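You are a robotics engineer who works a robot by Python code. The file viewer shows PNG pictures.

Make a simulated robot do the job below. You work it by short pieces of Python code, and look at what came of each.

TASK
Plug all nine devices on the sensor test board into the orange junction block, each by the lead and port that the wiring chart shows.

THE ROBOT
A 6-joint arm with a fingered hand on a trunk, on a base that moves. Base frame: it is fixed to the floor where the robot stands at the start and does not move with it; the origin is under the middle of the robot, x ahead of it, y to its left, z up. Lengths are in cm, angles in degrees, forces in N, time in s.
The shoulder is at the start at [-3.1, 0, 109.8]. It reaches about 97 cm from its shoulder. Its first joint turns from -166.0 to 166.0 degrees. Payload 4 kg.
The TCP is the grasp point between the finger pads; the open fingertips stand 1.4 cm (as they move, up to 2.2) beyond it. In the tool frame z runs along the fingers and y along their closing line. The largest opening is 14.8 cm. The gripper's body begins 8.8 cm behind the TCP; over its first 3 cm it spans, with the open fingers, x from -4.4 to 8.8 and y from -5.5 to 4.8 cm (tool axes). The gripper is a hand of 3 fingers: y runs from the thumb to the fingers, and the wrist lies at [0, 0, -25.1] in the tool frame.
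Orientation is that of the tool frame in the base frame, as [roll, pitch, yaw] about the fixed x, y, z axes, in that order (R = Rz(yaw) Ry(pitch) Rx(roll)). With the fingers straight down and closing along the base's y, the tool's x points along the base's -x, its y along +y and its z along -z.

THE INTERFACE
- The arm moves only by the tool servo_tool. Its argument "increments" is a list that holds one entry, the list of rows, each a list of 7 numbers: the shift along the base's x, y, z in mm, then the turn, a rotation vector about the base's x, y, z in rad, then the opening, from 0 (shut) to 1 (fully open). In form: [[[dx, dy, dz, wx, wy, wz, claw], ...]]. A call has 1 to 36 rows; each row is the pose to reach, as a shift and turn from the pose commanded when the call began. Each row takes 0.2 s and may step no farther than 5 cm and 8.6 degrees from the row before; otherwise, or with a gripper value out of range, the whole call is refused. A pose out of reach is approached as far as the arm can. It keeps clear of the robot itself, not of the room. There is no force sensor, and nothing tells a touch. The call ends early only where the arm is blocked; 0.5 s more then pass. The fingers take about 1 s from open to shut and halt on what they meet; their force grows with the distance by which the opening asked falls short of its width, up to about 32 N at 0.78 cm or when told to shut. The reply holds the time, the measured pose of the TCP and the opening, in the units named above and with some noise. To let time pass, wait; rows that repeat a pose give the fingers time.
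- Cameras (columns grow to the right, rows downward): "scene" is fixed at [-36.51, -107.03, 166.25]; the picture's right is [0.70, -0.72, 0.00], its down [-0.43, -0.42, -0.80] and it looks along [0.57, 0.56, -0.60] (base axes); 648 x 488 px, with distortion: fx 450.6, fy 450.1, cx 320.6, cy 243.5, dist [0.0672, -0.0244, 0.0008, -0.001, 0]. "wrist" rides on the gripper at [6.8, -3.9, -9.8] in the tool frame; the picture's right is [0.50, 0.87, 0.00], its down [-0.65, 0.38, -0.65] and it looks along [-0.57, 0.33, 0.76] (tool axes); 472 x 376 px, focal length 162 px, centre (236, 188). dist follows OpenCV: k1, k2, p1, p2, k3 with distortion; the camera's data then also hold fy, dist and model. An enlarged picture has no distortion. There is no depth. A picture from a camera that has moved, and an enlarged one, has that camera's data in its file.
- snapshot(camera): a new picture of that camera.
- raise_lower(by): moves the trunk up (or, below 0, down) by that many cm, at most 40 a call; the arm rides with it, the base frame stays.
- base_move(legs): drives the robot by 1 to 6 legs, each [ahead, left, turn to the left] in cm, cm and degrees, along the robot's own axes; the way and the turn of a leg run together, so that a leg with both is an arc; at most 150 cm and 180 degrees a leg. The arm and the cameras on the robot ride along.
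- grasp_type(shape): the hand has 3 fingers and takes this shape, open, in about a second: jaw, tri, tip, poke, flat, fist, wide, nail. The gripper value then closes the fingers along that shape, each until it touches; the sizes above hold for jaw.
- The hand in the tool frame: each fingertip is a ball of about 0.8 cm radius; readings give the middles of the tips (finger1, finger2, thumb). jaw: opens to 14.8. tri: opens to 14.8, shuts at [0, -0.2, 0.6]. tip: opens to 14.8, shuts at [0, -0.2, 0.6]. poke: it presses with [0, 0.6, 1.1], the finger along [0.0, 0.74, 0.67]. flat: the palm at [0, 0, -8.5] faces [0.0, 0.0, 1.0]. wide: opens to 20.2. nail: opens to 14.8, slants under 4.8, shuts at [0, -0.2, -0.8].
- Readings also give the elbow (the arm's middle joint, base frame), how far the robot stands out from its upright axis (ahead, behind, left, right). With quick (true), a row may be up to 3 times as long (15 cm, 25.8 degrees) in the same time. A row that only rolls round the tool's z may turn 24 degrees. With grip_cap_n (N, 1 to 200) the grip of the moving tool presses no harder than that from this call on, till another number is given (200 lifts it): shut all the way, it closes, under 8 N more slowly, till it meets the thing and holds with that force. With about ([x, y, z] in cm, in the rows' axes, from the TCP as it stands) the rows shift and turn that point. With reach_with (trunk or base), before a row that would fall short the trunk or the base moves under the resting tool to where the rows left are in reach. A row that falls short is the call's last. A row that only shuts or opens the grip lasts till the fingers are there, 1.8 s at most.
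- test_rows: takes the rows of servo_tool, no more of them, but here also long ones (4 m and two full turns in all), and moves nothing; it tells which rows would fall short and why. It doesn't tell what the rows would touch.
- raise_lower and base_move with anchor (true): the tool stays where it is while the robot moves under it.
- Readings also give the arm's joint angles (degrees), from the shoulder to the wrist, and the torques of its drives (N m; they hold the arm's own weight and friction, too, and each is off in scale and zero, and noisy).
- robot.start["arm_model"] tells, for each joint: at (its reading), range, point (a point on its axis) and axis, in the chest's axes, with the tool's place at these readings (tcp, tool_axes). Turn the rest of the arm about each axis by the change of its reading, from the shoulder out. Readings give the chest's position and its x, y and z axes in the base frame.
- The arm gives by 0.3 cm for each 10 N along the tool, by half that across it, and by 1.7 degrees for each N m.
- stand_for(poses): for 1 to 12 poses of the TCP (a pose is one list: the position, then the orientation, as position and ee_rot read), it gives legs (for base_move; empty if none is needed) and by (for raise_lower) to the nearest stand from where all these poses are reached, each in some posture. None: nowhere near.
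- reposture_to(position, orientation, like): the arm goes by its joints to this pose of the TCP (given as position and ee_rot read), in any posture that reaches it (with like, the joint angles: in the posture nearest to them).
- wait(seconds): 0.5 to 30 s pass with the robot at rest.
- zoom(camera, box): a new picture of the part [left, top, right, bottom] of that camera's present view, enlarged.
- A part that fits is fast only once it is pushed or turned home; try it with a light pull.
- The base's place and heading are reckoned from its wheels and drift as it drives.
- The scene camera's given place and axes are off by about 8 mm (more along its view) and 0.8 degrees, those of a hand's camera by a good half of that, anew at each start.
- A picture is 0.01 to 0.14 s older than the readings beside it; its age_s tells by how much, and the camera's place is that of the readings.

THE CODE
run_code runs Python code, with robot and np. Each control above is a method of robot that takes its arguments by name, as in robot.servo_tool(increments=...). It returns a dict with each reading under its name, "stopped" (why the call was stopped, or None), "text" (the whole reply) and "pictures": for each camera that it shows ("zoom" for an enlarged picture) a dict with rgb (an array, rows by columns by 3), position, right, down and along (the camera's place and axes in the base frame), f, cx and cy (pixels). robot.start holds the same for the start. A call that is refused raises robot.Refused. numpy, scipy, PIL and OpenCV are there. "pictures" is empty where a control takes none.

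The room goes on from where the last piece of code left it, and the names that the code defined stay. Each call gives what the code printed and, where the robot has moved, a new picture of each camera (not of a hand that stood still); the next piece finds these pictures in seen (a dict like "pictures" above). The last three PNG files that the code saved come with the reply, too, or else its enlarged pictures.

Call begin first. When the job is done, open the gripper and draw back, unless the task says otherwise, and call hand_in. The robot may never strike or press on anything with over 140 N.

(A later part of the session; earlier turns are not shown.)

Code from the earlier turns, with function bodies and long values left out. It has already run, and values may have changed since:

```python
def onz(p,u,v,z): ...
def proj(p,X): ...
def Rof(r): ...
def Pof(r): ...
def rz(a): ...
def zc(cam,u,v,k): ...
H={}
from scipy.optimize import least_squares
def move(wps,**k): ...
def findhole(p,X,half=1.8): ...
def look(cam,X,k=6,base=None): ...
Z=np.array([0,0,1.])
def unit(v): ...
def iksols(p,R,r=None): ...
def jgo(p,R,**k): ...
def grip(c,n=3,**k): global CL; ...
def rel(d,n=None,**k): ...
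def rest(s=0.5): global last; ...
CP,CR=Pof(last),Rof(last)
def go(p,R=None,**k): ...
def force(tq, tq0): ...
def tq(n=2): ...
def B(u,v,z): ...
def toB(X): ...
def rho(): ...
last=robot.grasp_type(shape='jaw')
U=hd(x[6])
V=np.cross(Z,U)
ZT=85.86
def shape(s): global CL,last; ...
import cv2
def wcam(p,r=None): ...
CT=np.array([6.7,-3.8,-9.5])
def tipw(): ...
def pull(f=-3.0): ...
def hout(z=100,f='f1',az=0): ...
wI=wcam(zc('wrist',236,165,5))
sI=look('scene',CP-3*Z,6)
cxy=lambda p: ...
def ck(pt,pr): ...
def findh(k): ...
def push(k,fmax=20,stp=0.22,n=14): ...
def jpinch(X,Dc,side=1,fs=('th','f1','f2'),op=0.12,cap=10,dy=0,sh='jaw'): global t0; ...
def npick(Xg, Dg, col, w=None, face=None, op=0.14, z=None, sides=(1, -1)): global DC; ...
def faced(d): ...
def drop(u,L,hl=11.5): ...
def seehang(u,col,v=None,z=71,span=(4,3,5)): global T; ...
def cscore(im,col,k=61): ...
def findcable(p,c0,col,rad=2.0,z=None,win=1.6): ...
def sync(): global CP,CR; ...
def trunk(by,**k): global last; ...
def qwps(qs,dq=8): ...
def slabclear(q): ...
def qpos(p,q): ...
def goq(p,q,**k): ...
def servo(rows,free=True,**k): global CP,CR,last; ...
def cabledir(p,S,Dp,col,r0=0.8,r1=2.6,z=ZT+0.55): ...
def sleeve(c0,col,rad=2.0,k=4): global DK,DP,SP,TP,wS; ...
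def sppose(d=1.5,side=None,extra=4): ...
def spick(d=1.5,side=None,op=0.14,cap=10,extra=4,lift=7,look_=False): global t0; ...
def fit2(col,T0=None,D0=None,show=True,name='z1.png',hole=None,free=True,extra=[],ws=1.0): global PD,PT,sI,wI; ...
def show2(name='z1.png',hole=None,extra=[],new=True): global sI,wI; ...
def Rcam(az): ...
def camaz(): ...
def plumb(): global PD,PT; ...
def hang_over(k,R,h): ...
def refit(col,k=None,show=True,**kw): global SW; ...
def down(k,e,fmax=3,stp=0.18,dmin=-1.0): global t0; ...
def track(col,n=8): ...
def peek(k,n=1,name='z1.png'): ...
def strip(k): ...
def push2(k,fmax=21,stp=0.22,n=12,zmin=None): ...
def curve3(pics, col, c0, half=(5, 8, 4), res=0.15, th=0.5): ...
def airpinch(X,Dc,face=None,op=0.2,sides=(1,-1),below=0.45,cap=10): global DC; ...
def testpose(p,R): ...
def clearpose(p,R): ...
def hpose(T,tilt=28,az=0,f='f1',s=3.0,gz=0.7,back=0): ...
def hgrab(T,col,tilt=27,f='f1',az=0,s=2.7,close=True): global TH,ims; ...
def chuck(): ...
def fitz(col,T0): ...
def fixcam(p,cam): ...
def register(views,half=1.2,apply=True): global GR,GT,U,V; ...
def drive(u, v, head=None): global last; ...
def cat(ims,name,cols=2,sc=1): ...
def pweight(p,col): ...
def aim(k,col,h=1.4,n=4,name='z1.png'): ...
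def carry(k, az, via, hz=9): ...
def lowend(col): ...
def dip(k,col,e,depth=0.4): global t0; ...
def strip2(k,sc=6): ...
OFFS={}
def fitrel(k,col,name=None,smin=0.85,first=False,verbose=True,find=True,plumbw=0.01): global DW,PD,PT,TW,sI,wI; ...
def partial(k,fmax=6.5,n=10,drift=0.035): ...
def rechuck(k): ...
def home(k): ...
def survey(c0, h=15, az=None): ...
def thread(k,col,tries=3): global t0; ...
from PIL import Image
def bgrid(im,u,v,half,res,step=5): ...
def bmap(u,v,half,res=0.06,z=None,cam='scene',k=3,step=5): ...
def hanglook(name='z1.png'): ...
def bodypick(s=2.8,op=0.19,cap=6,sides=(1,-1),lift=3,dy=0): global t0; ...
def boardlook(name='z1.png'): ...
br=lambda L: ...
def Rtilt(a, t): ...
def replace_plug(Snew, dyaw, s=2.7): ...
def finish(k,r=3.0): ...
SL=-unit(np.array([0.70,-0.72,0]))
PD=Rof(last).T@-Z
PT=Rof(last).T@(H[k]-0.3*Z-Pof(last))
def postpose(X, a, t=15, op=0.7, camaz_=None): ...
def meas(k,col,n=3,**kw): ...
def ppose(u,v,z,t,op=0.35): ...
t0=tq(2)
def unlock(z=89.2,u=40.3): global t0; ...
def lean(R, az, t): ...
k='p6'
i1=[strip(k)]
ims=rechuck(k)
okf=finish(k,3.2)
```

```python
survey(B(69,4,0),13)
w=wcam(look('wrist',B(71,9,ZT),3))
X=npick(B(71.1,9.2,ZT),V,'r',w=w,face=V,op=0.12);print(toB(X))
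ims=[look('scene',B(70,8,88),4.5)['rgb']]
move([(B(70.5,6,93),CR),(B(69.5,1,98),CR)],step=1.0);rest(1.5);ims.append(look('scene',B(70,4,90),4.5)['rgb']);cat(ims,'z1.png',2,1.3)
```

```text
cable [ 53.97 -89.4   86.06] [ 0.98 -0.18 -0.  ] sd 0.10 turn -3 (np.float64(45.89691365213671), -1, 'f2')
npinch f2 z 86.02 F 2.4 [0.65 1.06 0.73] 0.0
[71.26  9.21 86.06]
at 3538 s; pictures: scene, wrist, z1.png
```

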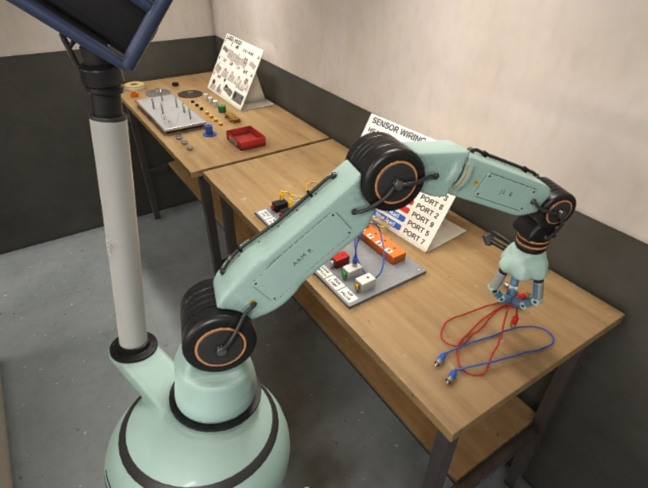

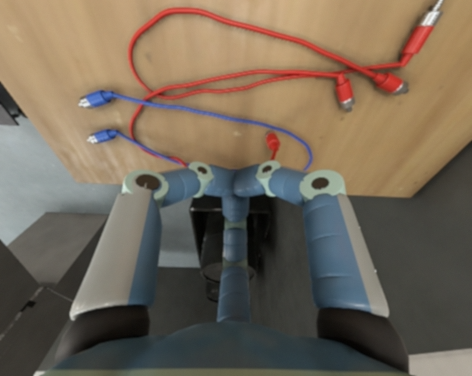

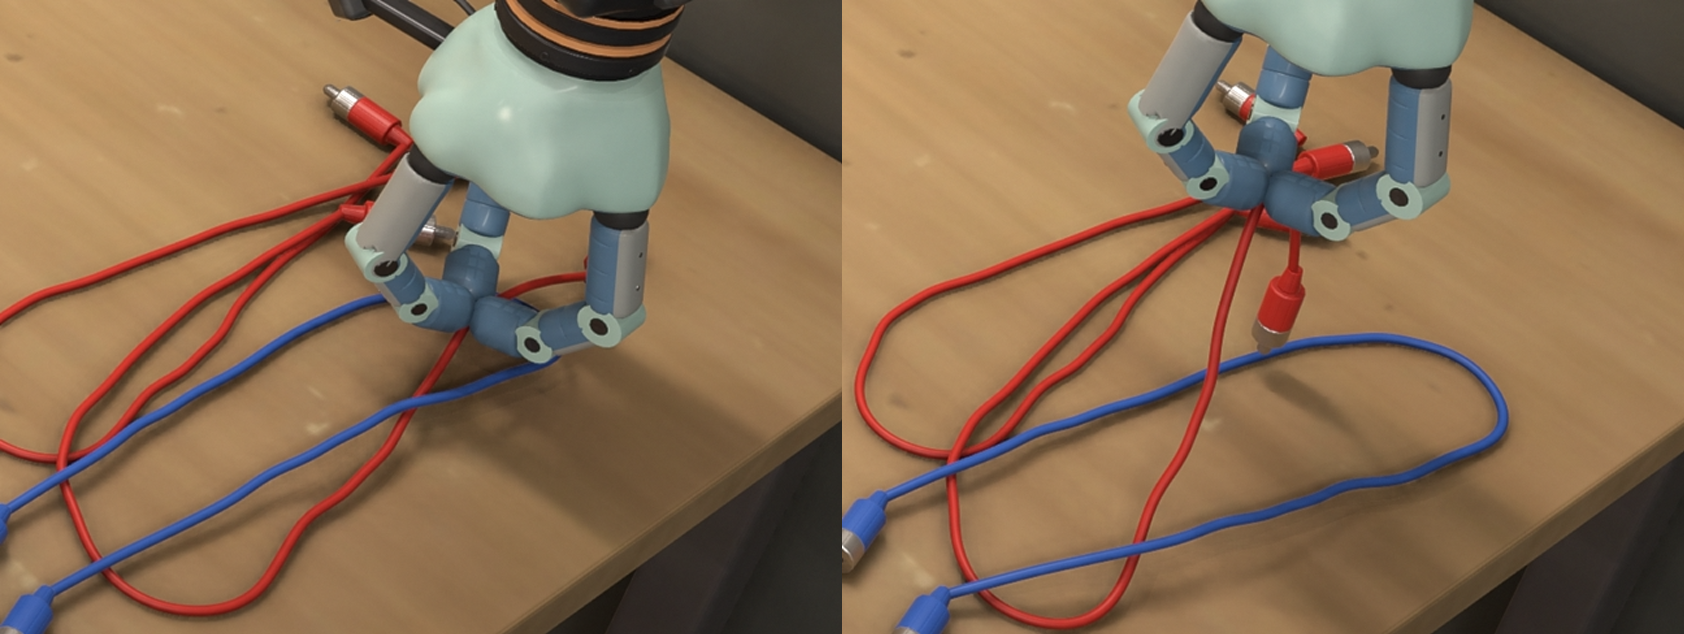

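```python
move([(B(71.5,2,98),CR),(B(72,2,95.5),CR),(B(72,-1,91.5),CR),(B(72,-4,87),CR)],step=0.8,free=False);rest()
grip(0.16,n=3);rel([0,0,3],n=3,free=False);rel([0,0,8],n=3);grip(0.5,n=2)
survey(B(68,-10,0),18);Image.fromarray(bmap(66,-2,23,0.05)).save('z1.png')
```

```text
at 3553 s; pictures: scene, wrist, z1.png
```

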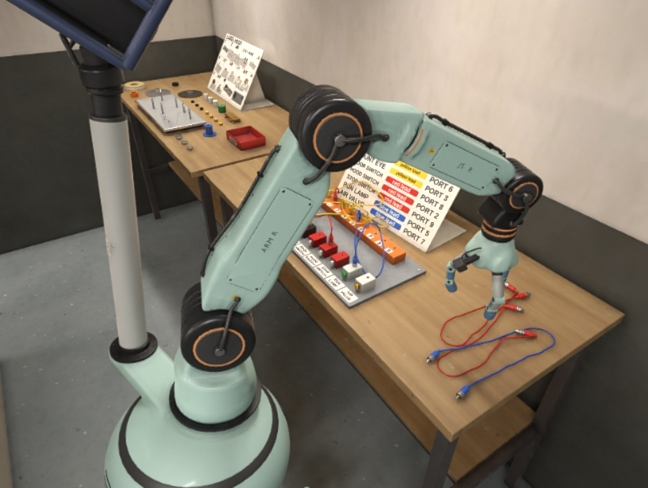

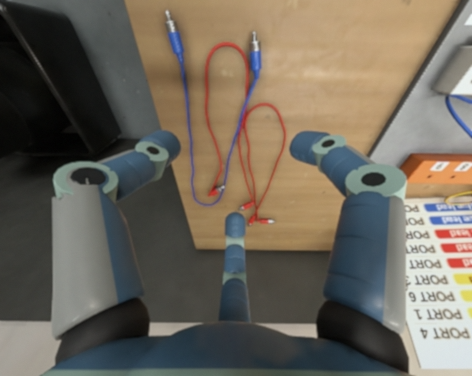

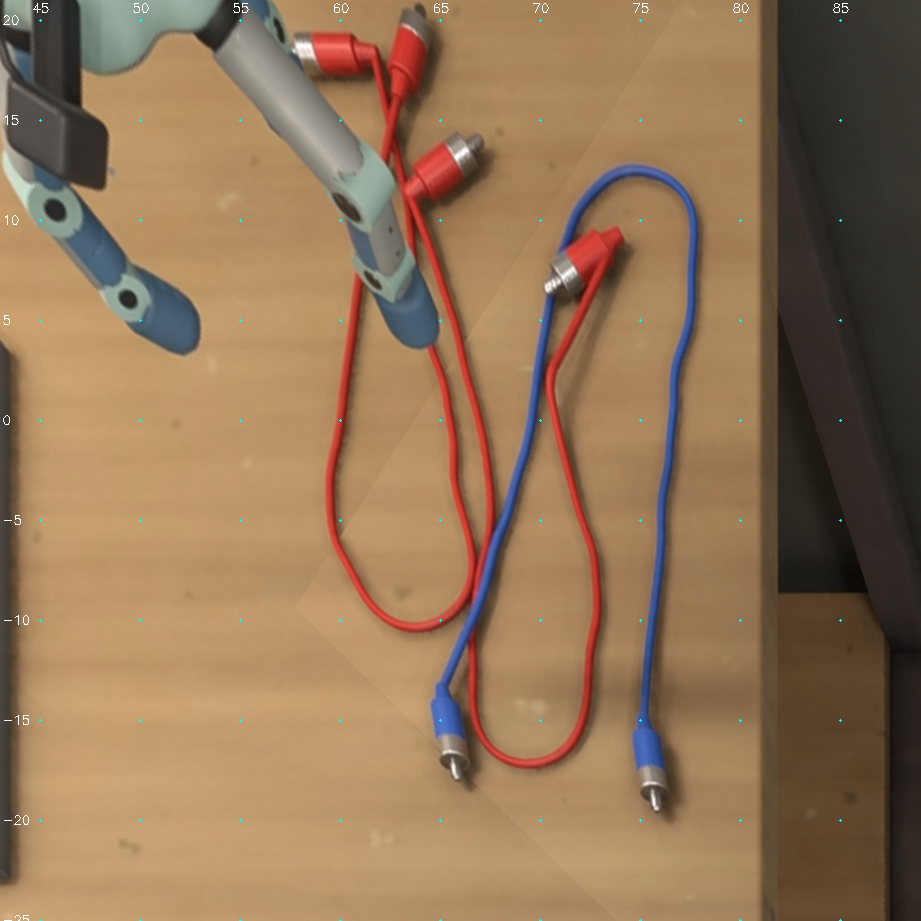

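```python
survey(B(73,-13,0),14)
im=sleeve(B(75.5,-17,0),'b',2.0);print(toB(SP),toB(TP))
def showtips(im,P,R,r=1.8):
    for a_ in (0,120,240):
        f=R@rz(a_)@np.array([0,-1,0]);x=P+r*f+0.7*Z;cv2.circle(im,tuple(np.round(proj(wS,x)).astype(int).tolist()),int(0.85*wS['f']/((x-wS['position'])@wS['along'])),(0,255,255),1)
    return im
P,R,ff=sppose(1.45,1);print(iksols(P,R));Image.fromarray(showtips(im,P,R)).save('z2.png')
if fitok(0) if False else True:
    spick(1.45,1,lift=7);hanglook()
```

```text
plug tip [ 24.55 -87.45  86.56] dir 176 fit 0.90 cable dir -16 score 1.28 bend 12
[ 75.26 -15.25  86.56] [ 75.96 -19.9   86.56]
[  40.1    31.91    0.    104.14    9.41   37.46 -117.08]
spick th z 86.01 F 2.5 [1.06 1.13 0.98] [0.89 0.84 0.84] 0.03 [40.9, 25.2, 0.0, 102.7, 8.2, 45.5, -116.0]
at 3569 s; pictures: scene, wrist, z2.png, z1.png
```

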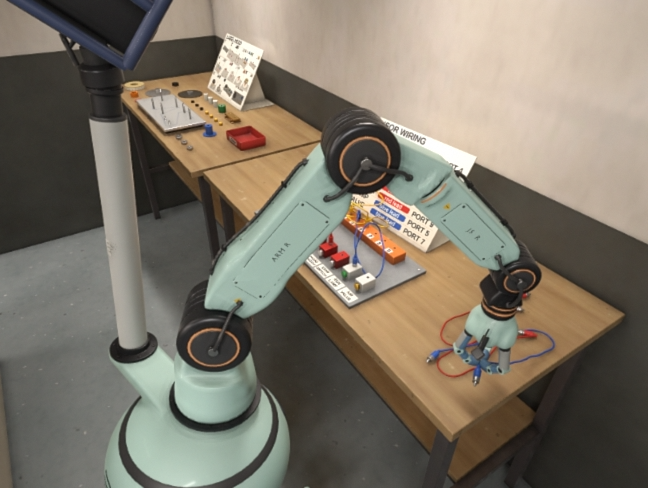

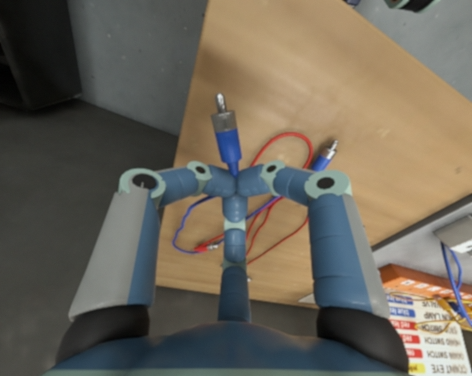

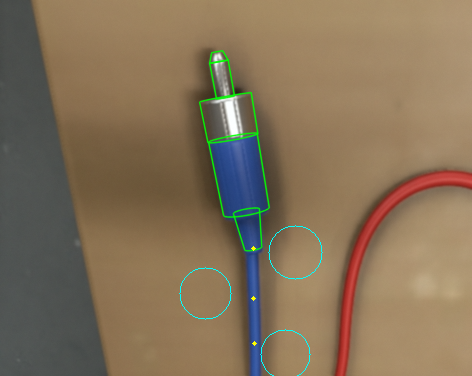

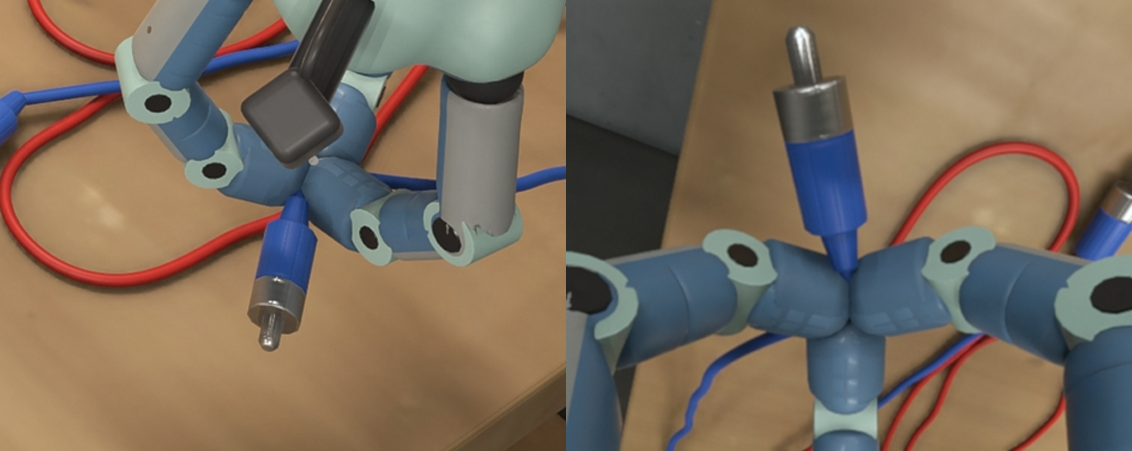

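```python
ims=[]
move([(B(73,-6,104),Rcam(180)),(B(70,0,115),Rcam(160))],step=1.5);ims.append(look('scene',B(68,-3,92),3)['rgb'])
move([(B(62,-4,126),Rcam(130))],step=1.5);ims.append(look('scene',B(64,-5,94),2.6)['rgb']);cat(ims,'z1.png',2,1.3);print(rho())
```

```text
[0.89 0.93 0.84]
at 3578 s; pictures: scene, wrist, z1.png
```

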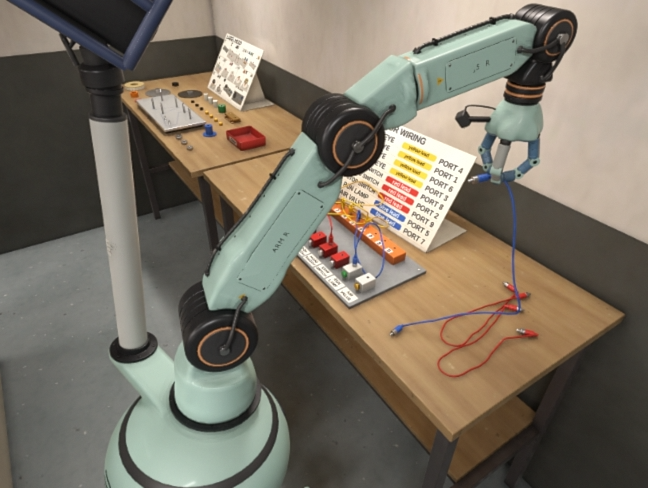

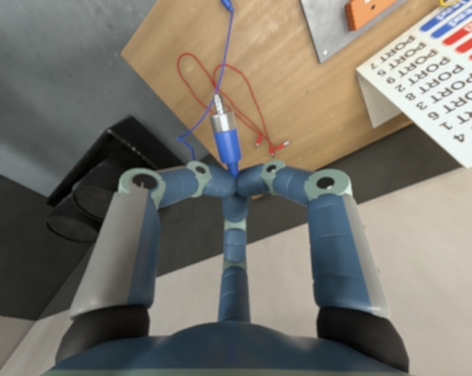

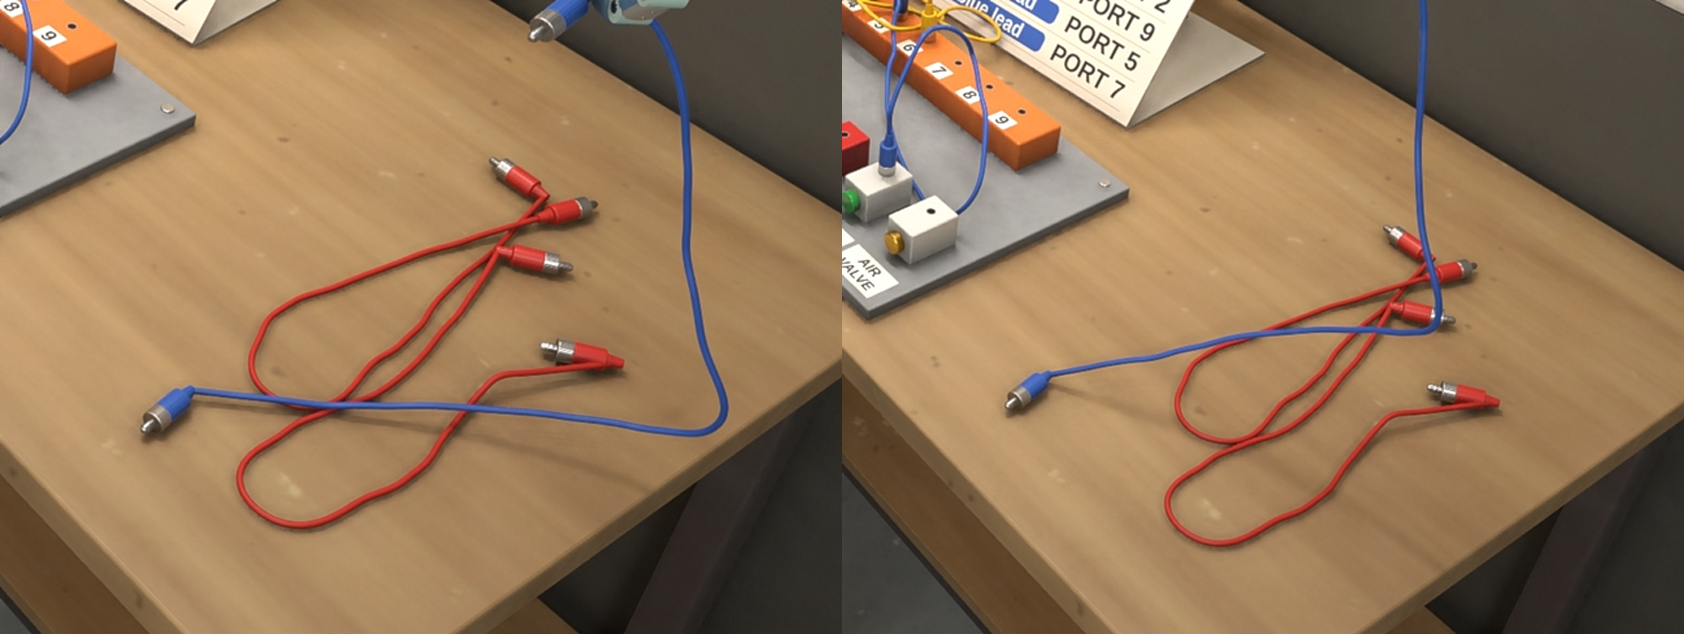

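```python
go(B(50,4,116),Rcam(110),step=2);s1=look('scene',B(54,-5,90),3)['rgb']
ims=unlock();cat(ims,'z2.png',3,1);cat([s1,look('scene',B(52,-5,90),3)['rgb']],'z1.png',2,1.3);print(rho())
```

```text
[0.89 0.93 0.84]
at 3596 s; pictures: scene, wrist, z2.png, z1.png
```

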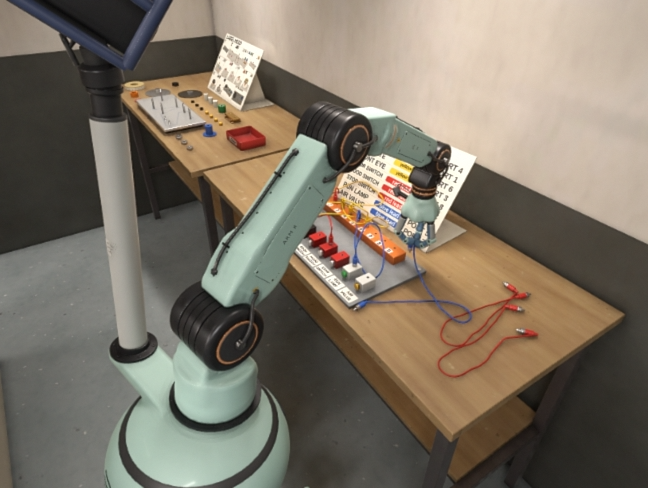

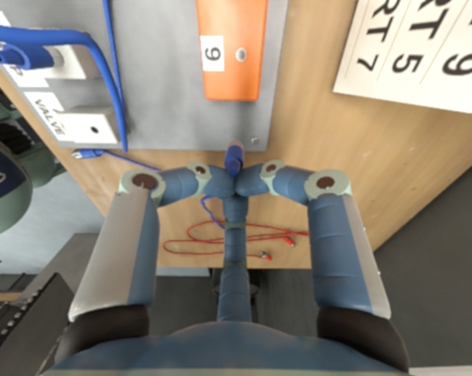

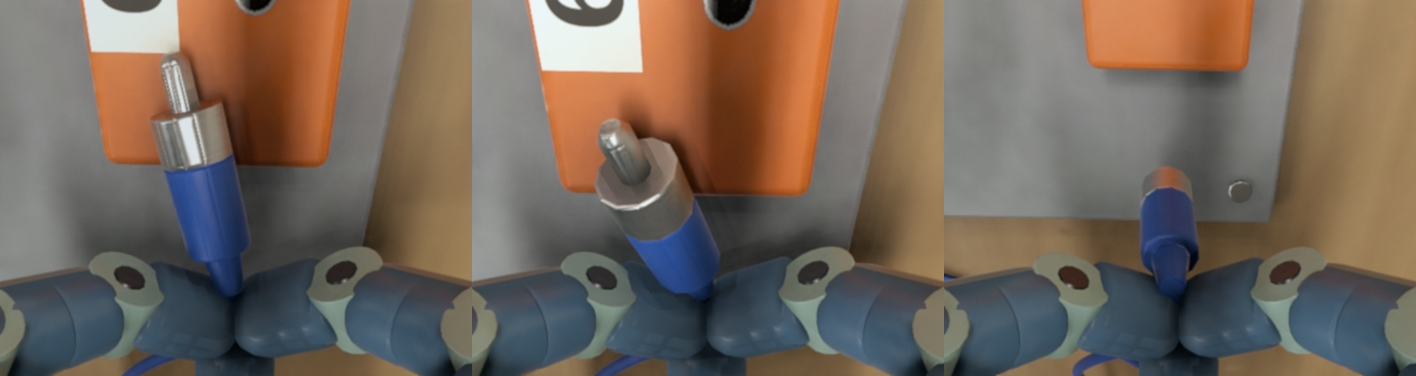

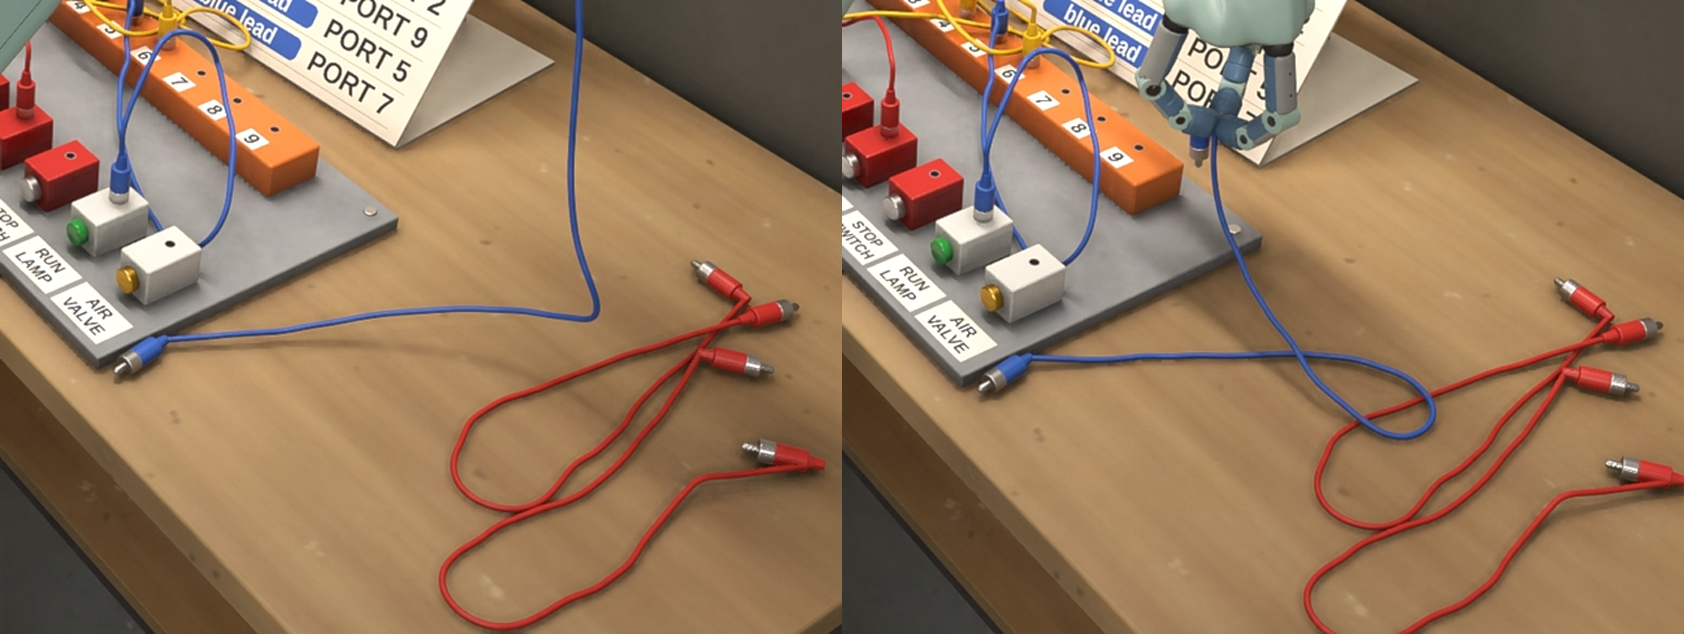

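```python
k='p7'
carry(k,107,[B(38,4,101),B(31,4,101)],hz=5)
boardlook()
```

```text
over p7 turned 30 [-10.9, 42.0, 0.0, 60.9, -1.9, 68.4, 24.2] [0.89 0.93 0.84]
at 3608 s; pictures: scene, wrist, z1.png
```

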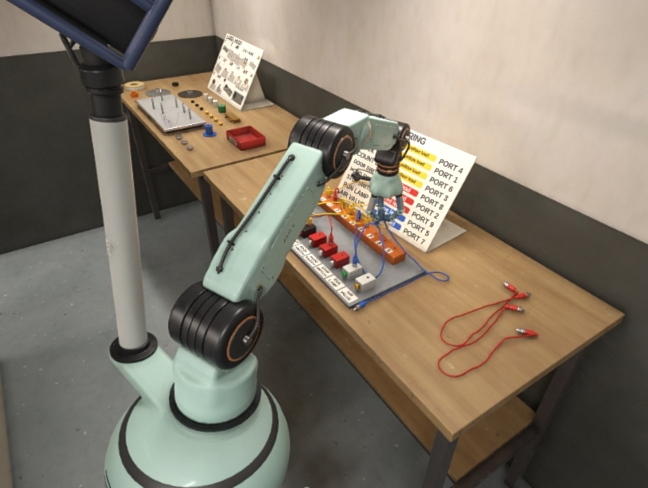

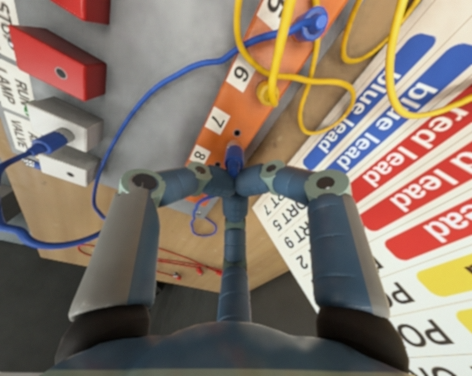

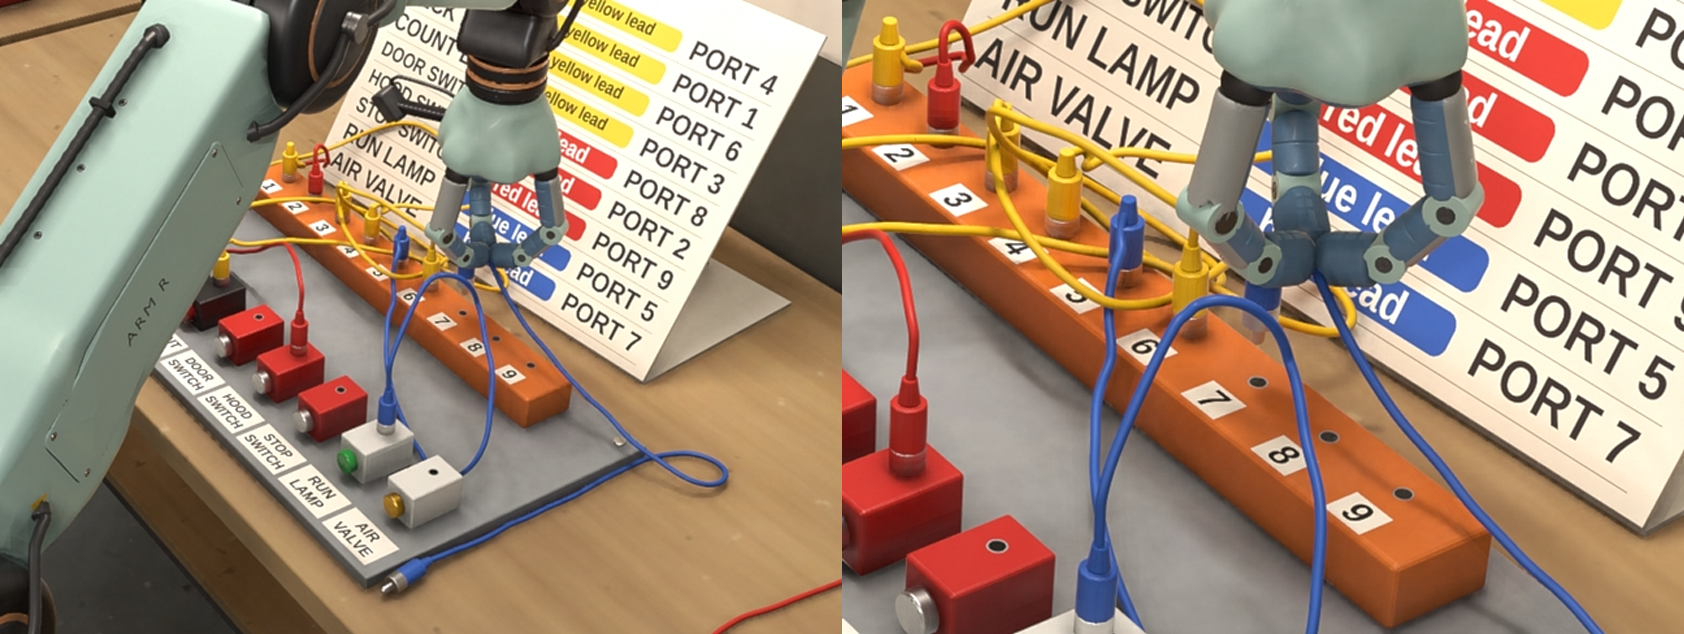

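```python
sM=look('scene',H[k]+3*Z,6)
pts=[(1150,385),(1165,348),(1185,316),(1215,300),(1245,302),(1275,325),(1295,365),(1308,420)]
SMASK=[onz(sM,(x-842)/1.3,y/1.3,100) for x,y in pts]
_pw0=pweight
def pweight(p,col):
    W,L=_pw0(p,col)
    if p['cam']=='scene' and SMASK:
        m=np.zeros(W.shape,np.uint8);cv2.polylines(m,[np.round([proj(p,x) for x in SMASK]).astype(np.int32)],False,1,13);W=np.where(m>0,0,W).astype(np.float32)
    return W,L
OFFS.pop((k,'w'),None);OFFS.pop((k,'s'),None)
rest(6);e=meas(k,'b',first=True,plumbw=0.01);show2('z1.png',H[k],[],False);print(PT-4.7*PD,OFFS[(k,'w')],OFFS[(k,'s')])
W,L=pweight(sI,'b');Image.fromarray(np.clip((W+0.5)*255,0,255).astype(np.uint8)).save('z2.png')
```

```text
tip-hole U 0.56 V -0.17 z 2.20 sd 0.04 lean [ 5.3 -0.3]
[ 1.32 -0.92 -0.76] [array([ 0.14, -0.2 ,  0.  ]), array([ 0.14, -0.2 ,  0.  ]), array([ 0.14, -0.2 ,  0.  ])] [array([0.04, 0.02, 0.  ]), array([0.04, 0.02, 0.  ]), array([0.04, 0.02, 0.  ])]
at 3616 s; pictures: scene, wrist, z1.png, z2.png
```

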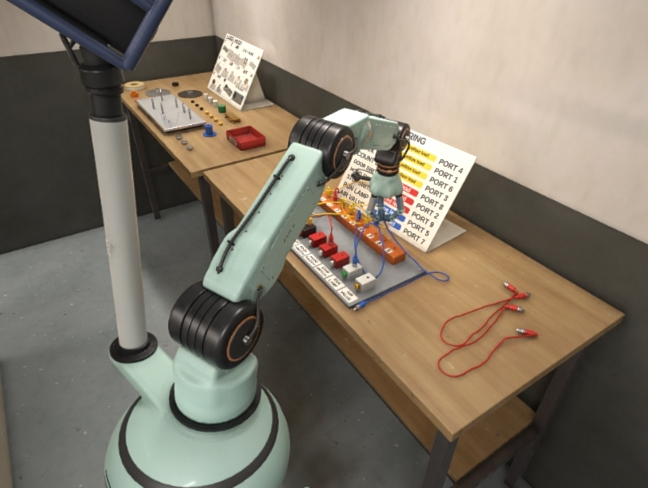

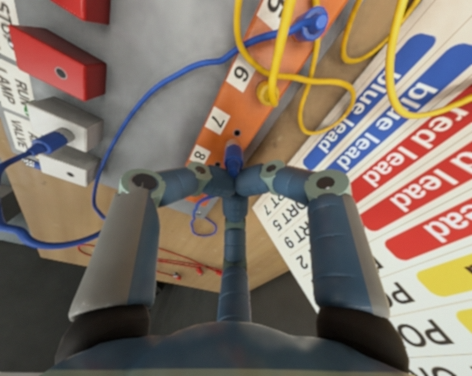

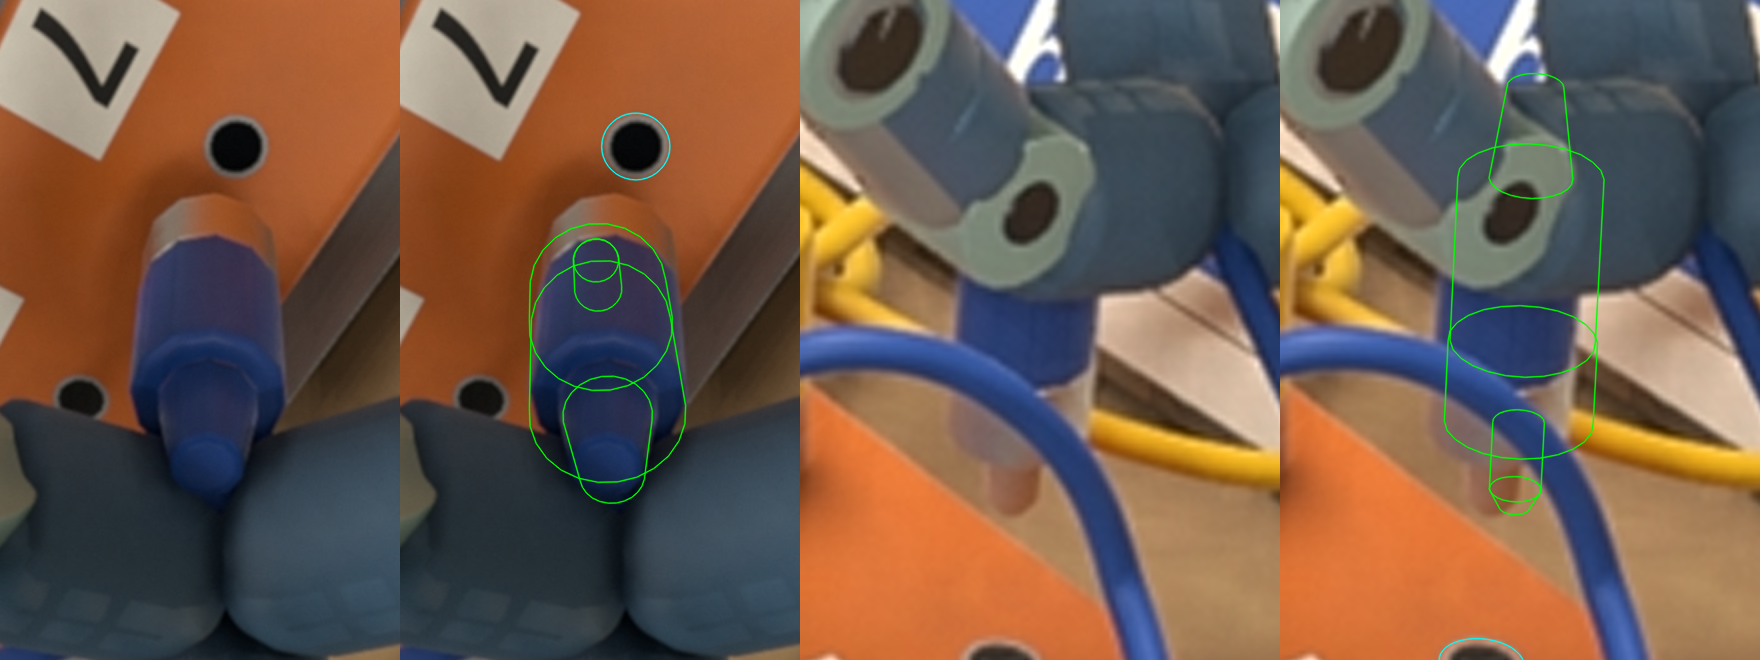

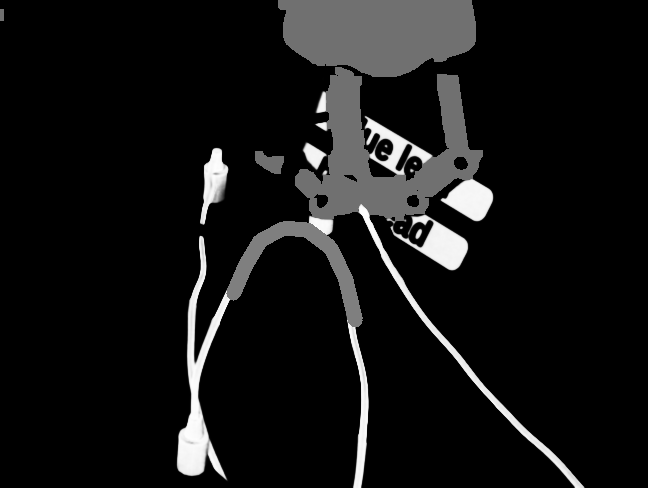

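```python
def cropoff(p,sc,hw,hh):
    Tw,Dw=tipw(),Rof(last)@PD;u,v=(proj(p,Tw-2*Dw)*sc).astype(int);Hh,Ww=np.array(p['rgb'].shape[:2])*sc
    u=min(max(u,hw),Ww-hw);v=min(max(v,hh),Hh-hh);return np.array([u-hw,v-hh])
ow,os_=cropoff(wI,2,200,330),cropoff(sI,5,240,330)
top=(np.array([207,463])+ow+0.5)/2-0.5;col_=(np.array([211,194])+ow+0.5)/2-0.5;pin=(np.array([212,514])+os_+0.5)/5-0.5
out=unit(np.r_[(CR@CT)[:2],0])
def res(x): return np.r_[(proj(wI,x+4.7*Z)-top)*0.5,(proj(wI,x+1.0*Z+0.72*out)-col_)*0.5,proj(sI,x+0.05*Z)-pin]
r=least_squares(res,TW);print(r.fun.round(1));Tm=r.x;print('tip-hole',toB(Tm)-toB(H[k]))
PD=Rof(last).T@-Z;PT=Rof(last).T@(Tm-Pof(last));print(PT-4.7*PD);show2('z1.png',H[k],[],False);
```

```text
[-0.3 -0.3  0.2  0.2  0.3 -0.2]
tip-hole [ 0.16 -0.2   1.91]
[ 1.25 -0.94 -0.49]
at 3616 s; pictures: z1.png
```

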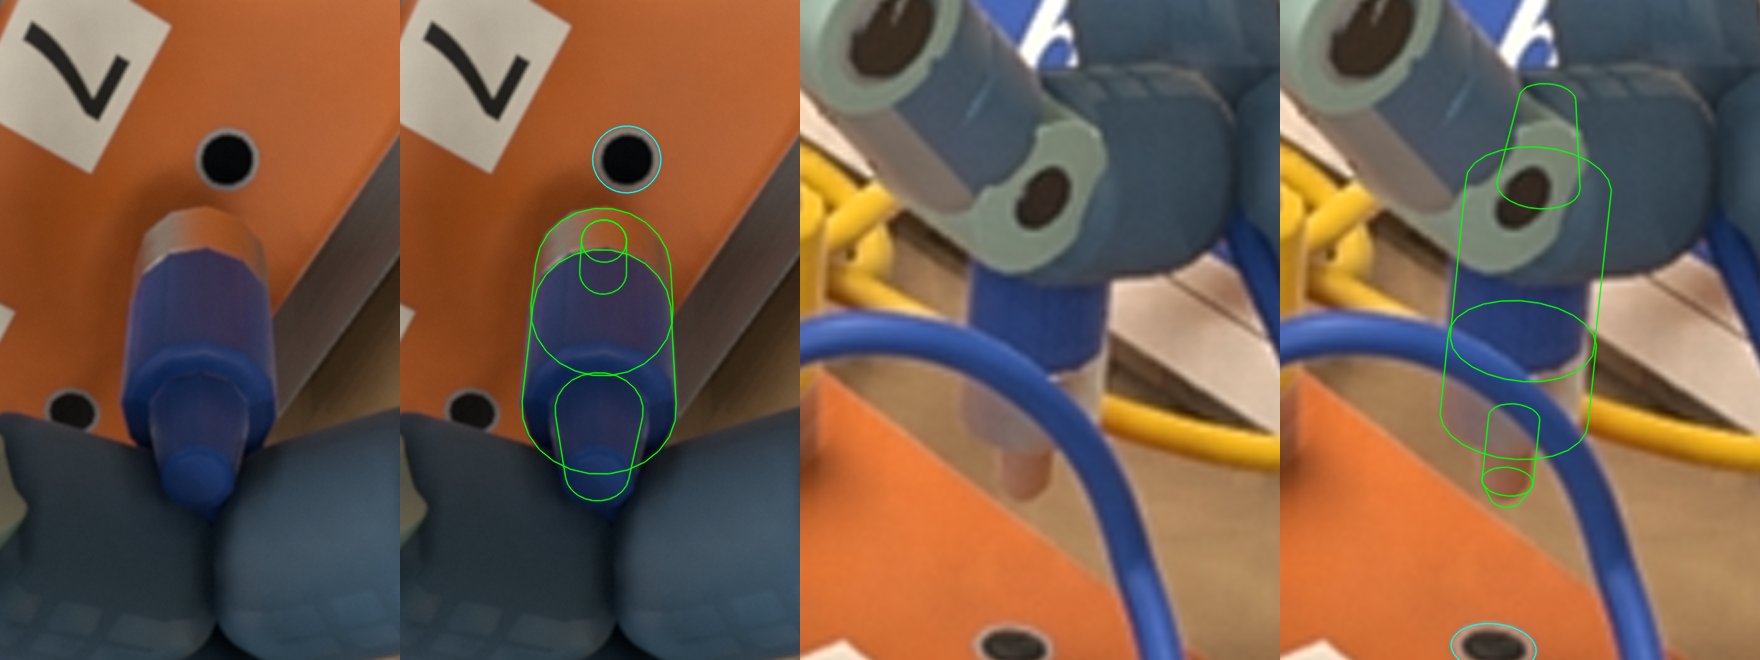

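```python
O0=np.mean(OFFS[(k,'w')],0);PT0=PT.copy()
def mrig(k,find=True,n=4):
    global ON
    E=[];O=[]
    for j in range(n):
        rest(0.5);E.append(Pof(last)+Rof(last)@PT0-H[k])
        if find:
            X,s,_=findhole(wcam(zc('wrist',236,160,4)),H[k],0.9)
            if s>0.85: O.append(X-H[k])
            else: O.append(ON)
        else: O.append(ON)
    ON=np.mean(O,0);e=np.mean(E,0)-(ON-O0);print('  tip-hole U %.2f V %.2f z %.2f'%(e@U,e@V,e[2]),ON.round(2));return e
def hover(k):
    e=mrig(k);rel([-e[0],-e[1],1.3-e[2]],n=4,free=False);rest(4);e=mrig(k)
    rel([-e[0],-e[1],0.6-e[2]],n=3,free=False);rest(3);e=mrig(k,False)
    g=0.7 if np.hypot(*e[:2])>0.08 else 0
    rel([-g*e[0],-g*e[1],0.2-e[2]],n=2,free=False);rest(7);e=mrig(k,False,2);return peek(k,2,None)
ON=O0.copy();ims=hover(k);cat(ims,'z1.png',4,0.9)
```

```text
tip-hole U 0.16 V -0.20 z 1.91 [ 0.14 -0.2   0.  ]
  tip-hole U -0.08 V 0.06 z 1.28 [ 0.12 -0.2   0.  ]
  tip-hole U 0.06 V 0.00 z 0.57 [ 0.12 -0.2   0.  ]
  tip-hole U -0.10 V -0.15 z 0.34 [ 0.12 -0.2   0.  ]
at 3642 s; pictures: scene, wrist, z1.png
```

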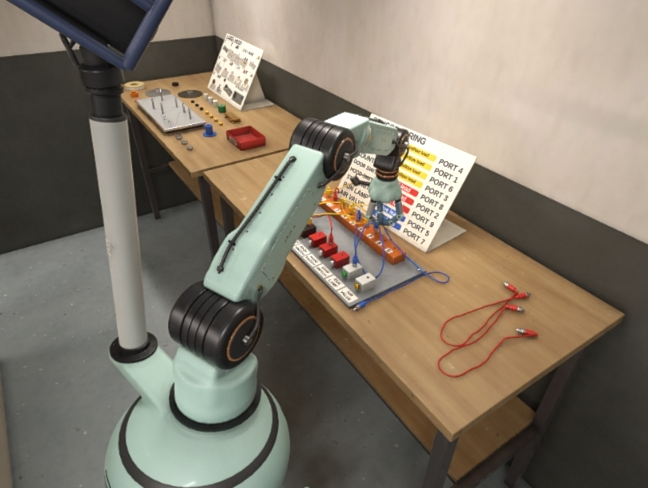

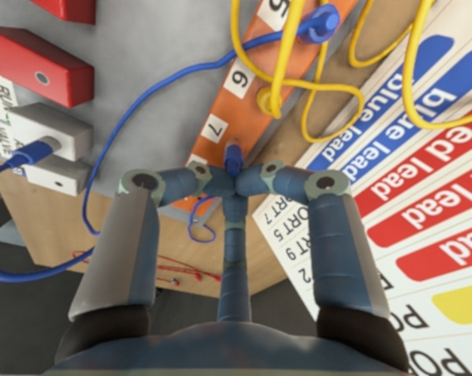

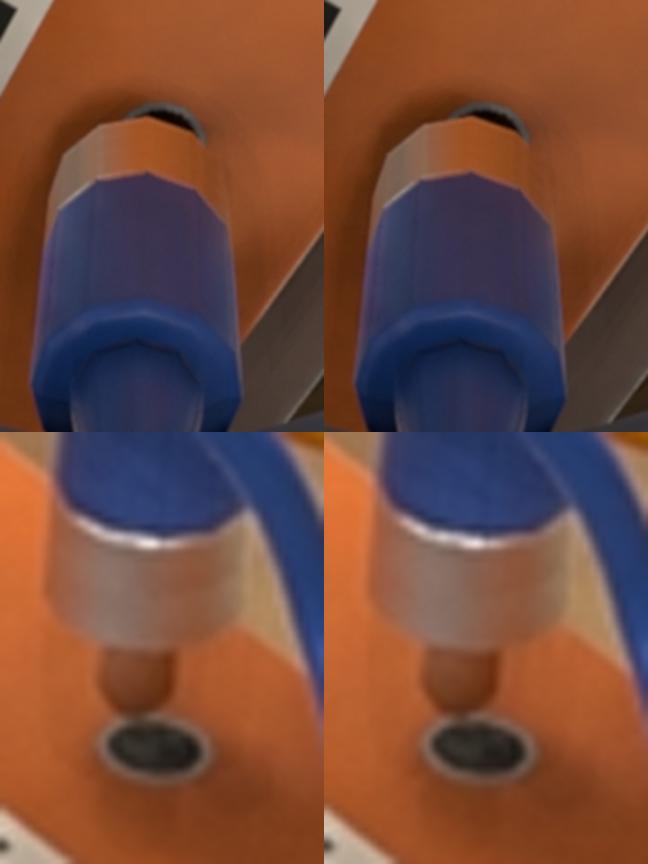

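```python
def dip2(k):
    global t0
    for i in range(4):
        e=mrig(k,False,2)
        if np.hypot(*e[:2])<0.07 and e[2]<0.35: break
        rel([-0.8*e[0],-0.8*e[1],0.5*(0.22-e[2])],n=2,free=False);rest(2)
    rest(4);t0=tq(2);ims=peek(k,1,None)
    rel([0,0,-0.27-max(e[2],0.15)],n=4,free=False);rest(0.5);ims+=peek(k,1,None);print(force(tq(2),t0));mrig(k,False,2);return ims
cat(dip2(k),'z1.png',4,0.9)
```

```text
tip-hole U -0.10 V -0.16 z 0.34 [ 0.12 -0.2   0.  ]
  tip-hole U 0.10 V -0.06 z 0.21 [ 0.12 -0.2   0.  ]
  tip-hole U 0.00 V 0.07 z 0.26 [ 0.12 -0.2   0.  ]
  tip-hole U -0.06 V 0.14 z 0.34 [ 0.12 -0.2   0.  ]
[-0.1   0.11  0.92]
  tip-hole U 0.18 V -0.10 z -0.39 [ 0.12 -0.2   0.  ]
at 3665 s; pictures: scene, wrist, z1.png
```

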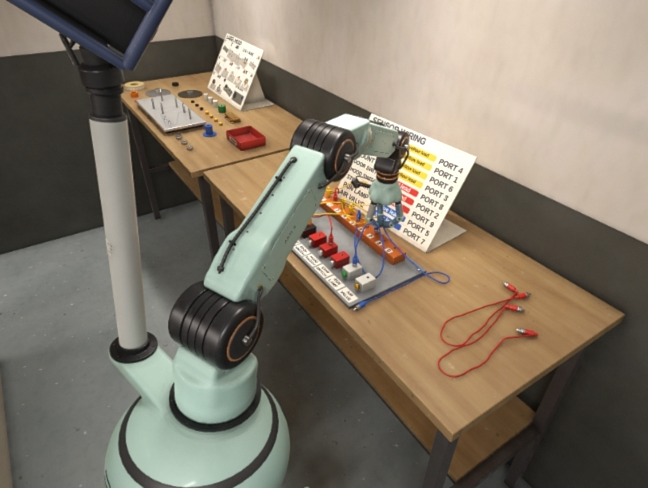

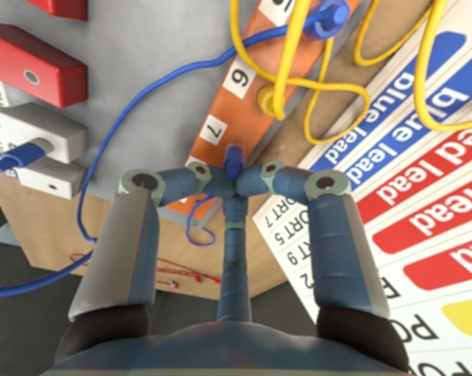

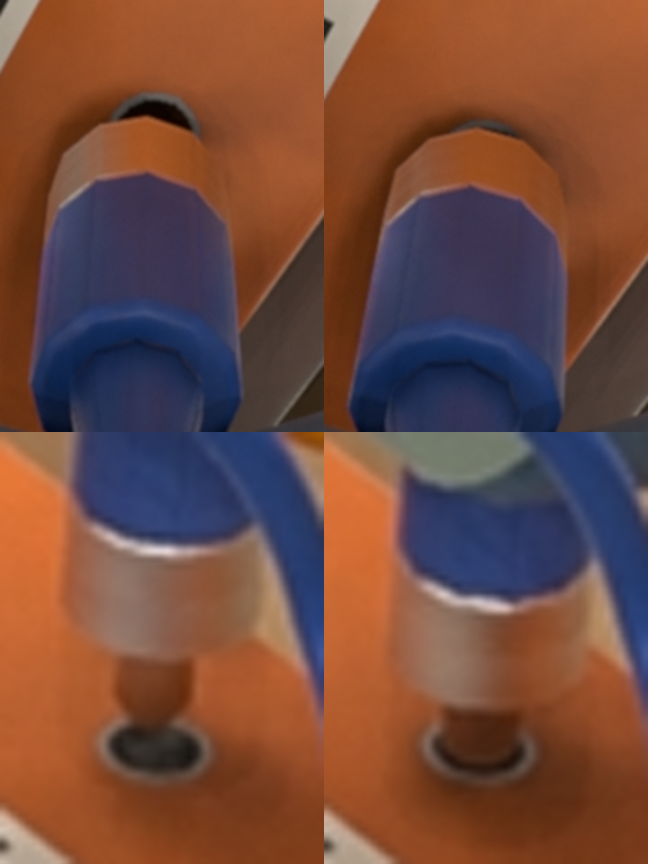

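```python
rel(-0.1*U+0.1*V,free=False)
ims,F=partial(k,fmax=7.8,drift=0.025)
cat(br(ims)+[cv2.resize(zc('wrist',236,170,5)['rgb'][:,120:352],(224,350))],'z1.png',8)
```

```text
partial 3.70/2.1 3.55/2.2 3.42/3.4 3.16/4.7 3.15/6.7 2.99/8.6 [0.84 0.95 0.73]
at 3672 s; pictures: scene, wrist, z1.png
```

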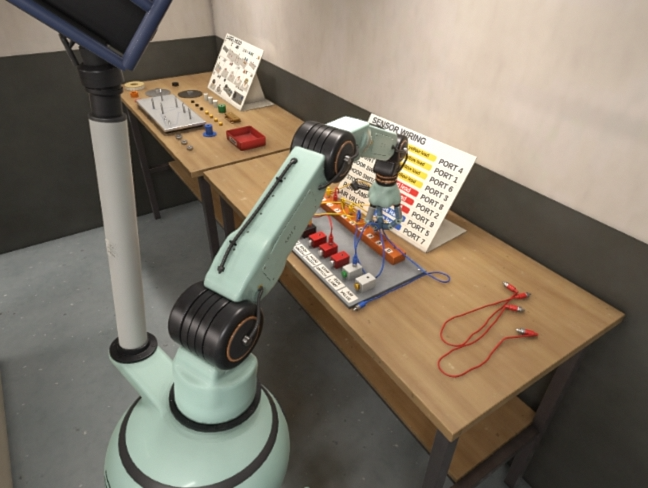

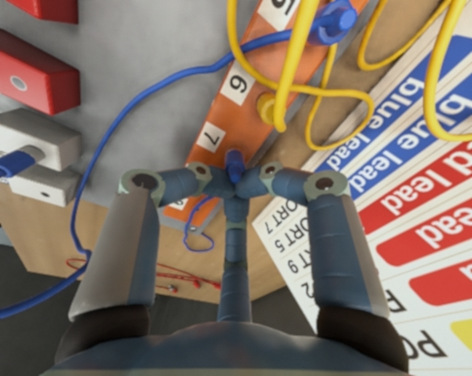

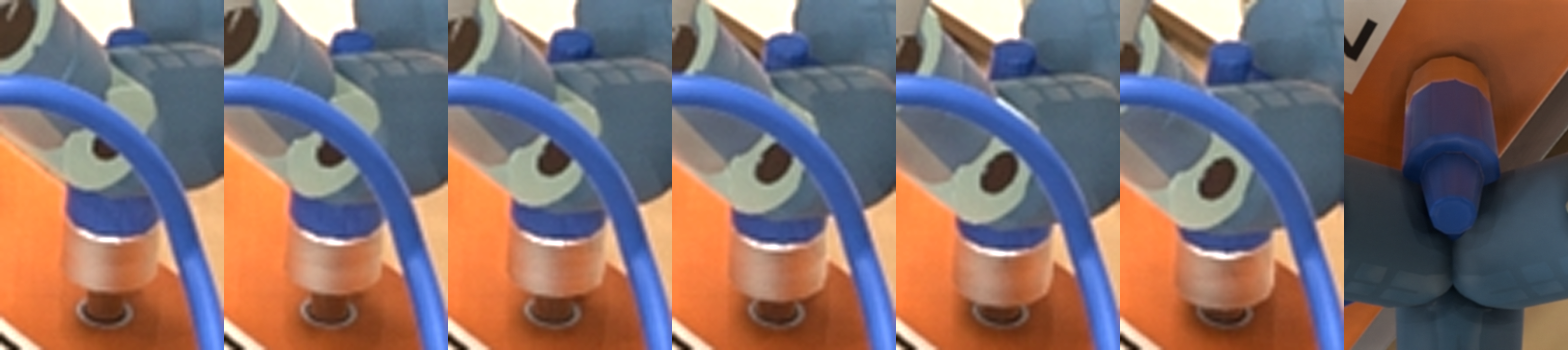

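```python
ims=rechuck(k);cat([cv2.resize(ims[0],(224,350))]+br([ims[1]]),'z1.png',5,1.5)
```

```text
at 3676 s; pictures: scene, wrist, z1.png
```

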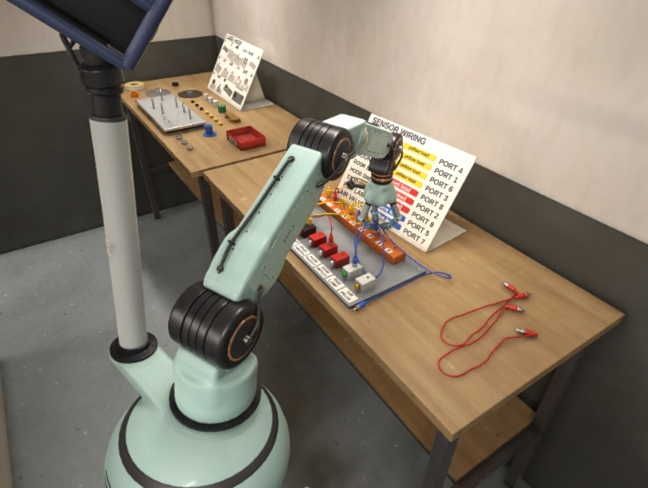

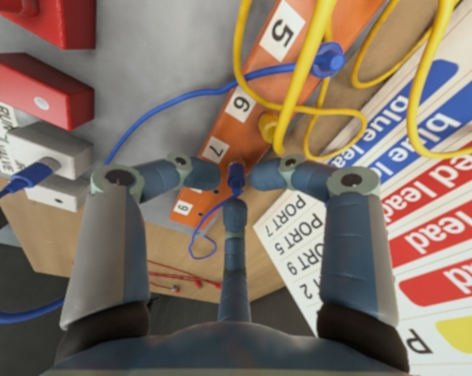

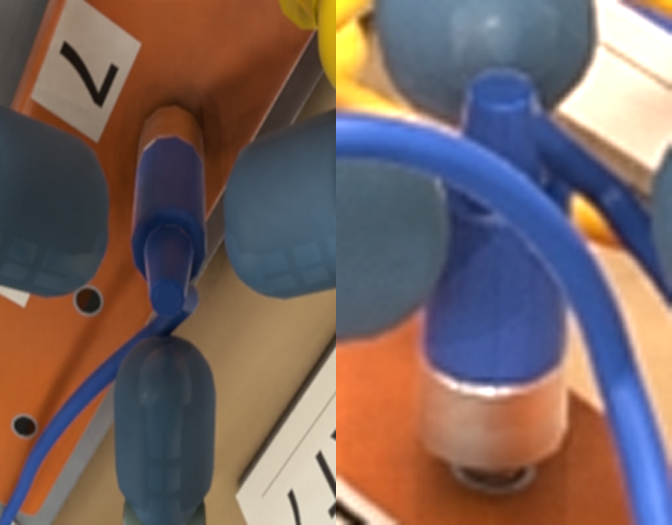

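```python
okf=finish(k,3.0)
if okf:
    go(CP+6*Z+6*U,step=2);shape('jaw');go(B(48,-4,110));survey(B(49,-9,0),20)
    cat([bmap(46,-8,19,0.05,cam='wrist',k=2),look('scene',B(42,-7,88),3.6)['rgb']],'z2.png',2,1.2)
```

```text
chuck [1.25 1.23 1.11]
push2 3.21/6.7 3.17/10.2 3.16/12.2 2.68/9.7 2.65/14.3 2.71/18.8 2.67/22.6 [-2.23  1.98 22.59] [1.27 1.28 1.07]
pull 92.70/14.2 92.72/8.1 92.80/0.3 92.82/-1.6 92.87/-4.6 FAST
DONE p7 [-0.05  0.    1.18]
at 3701 s; pictures: scene, wrist, z1.png, z2.png
```

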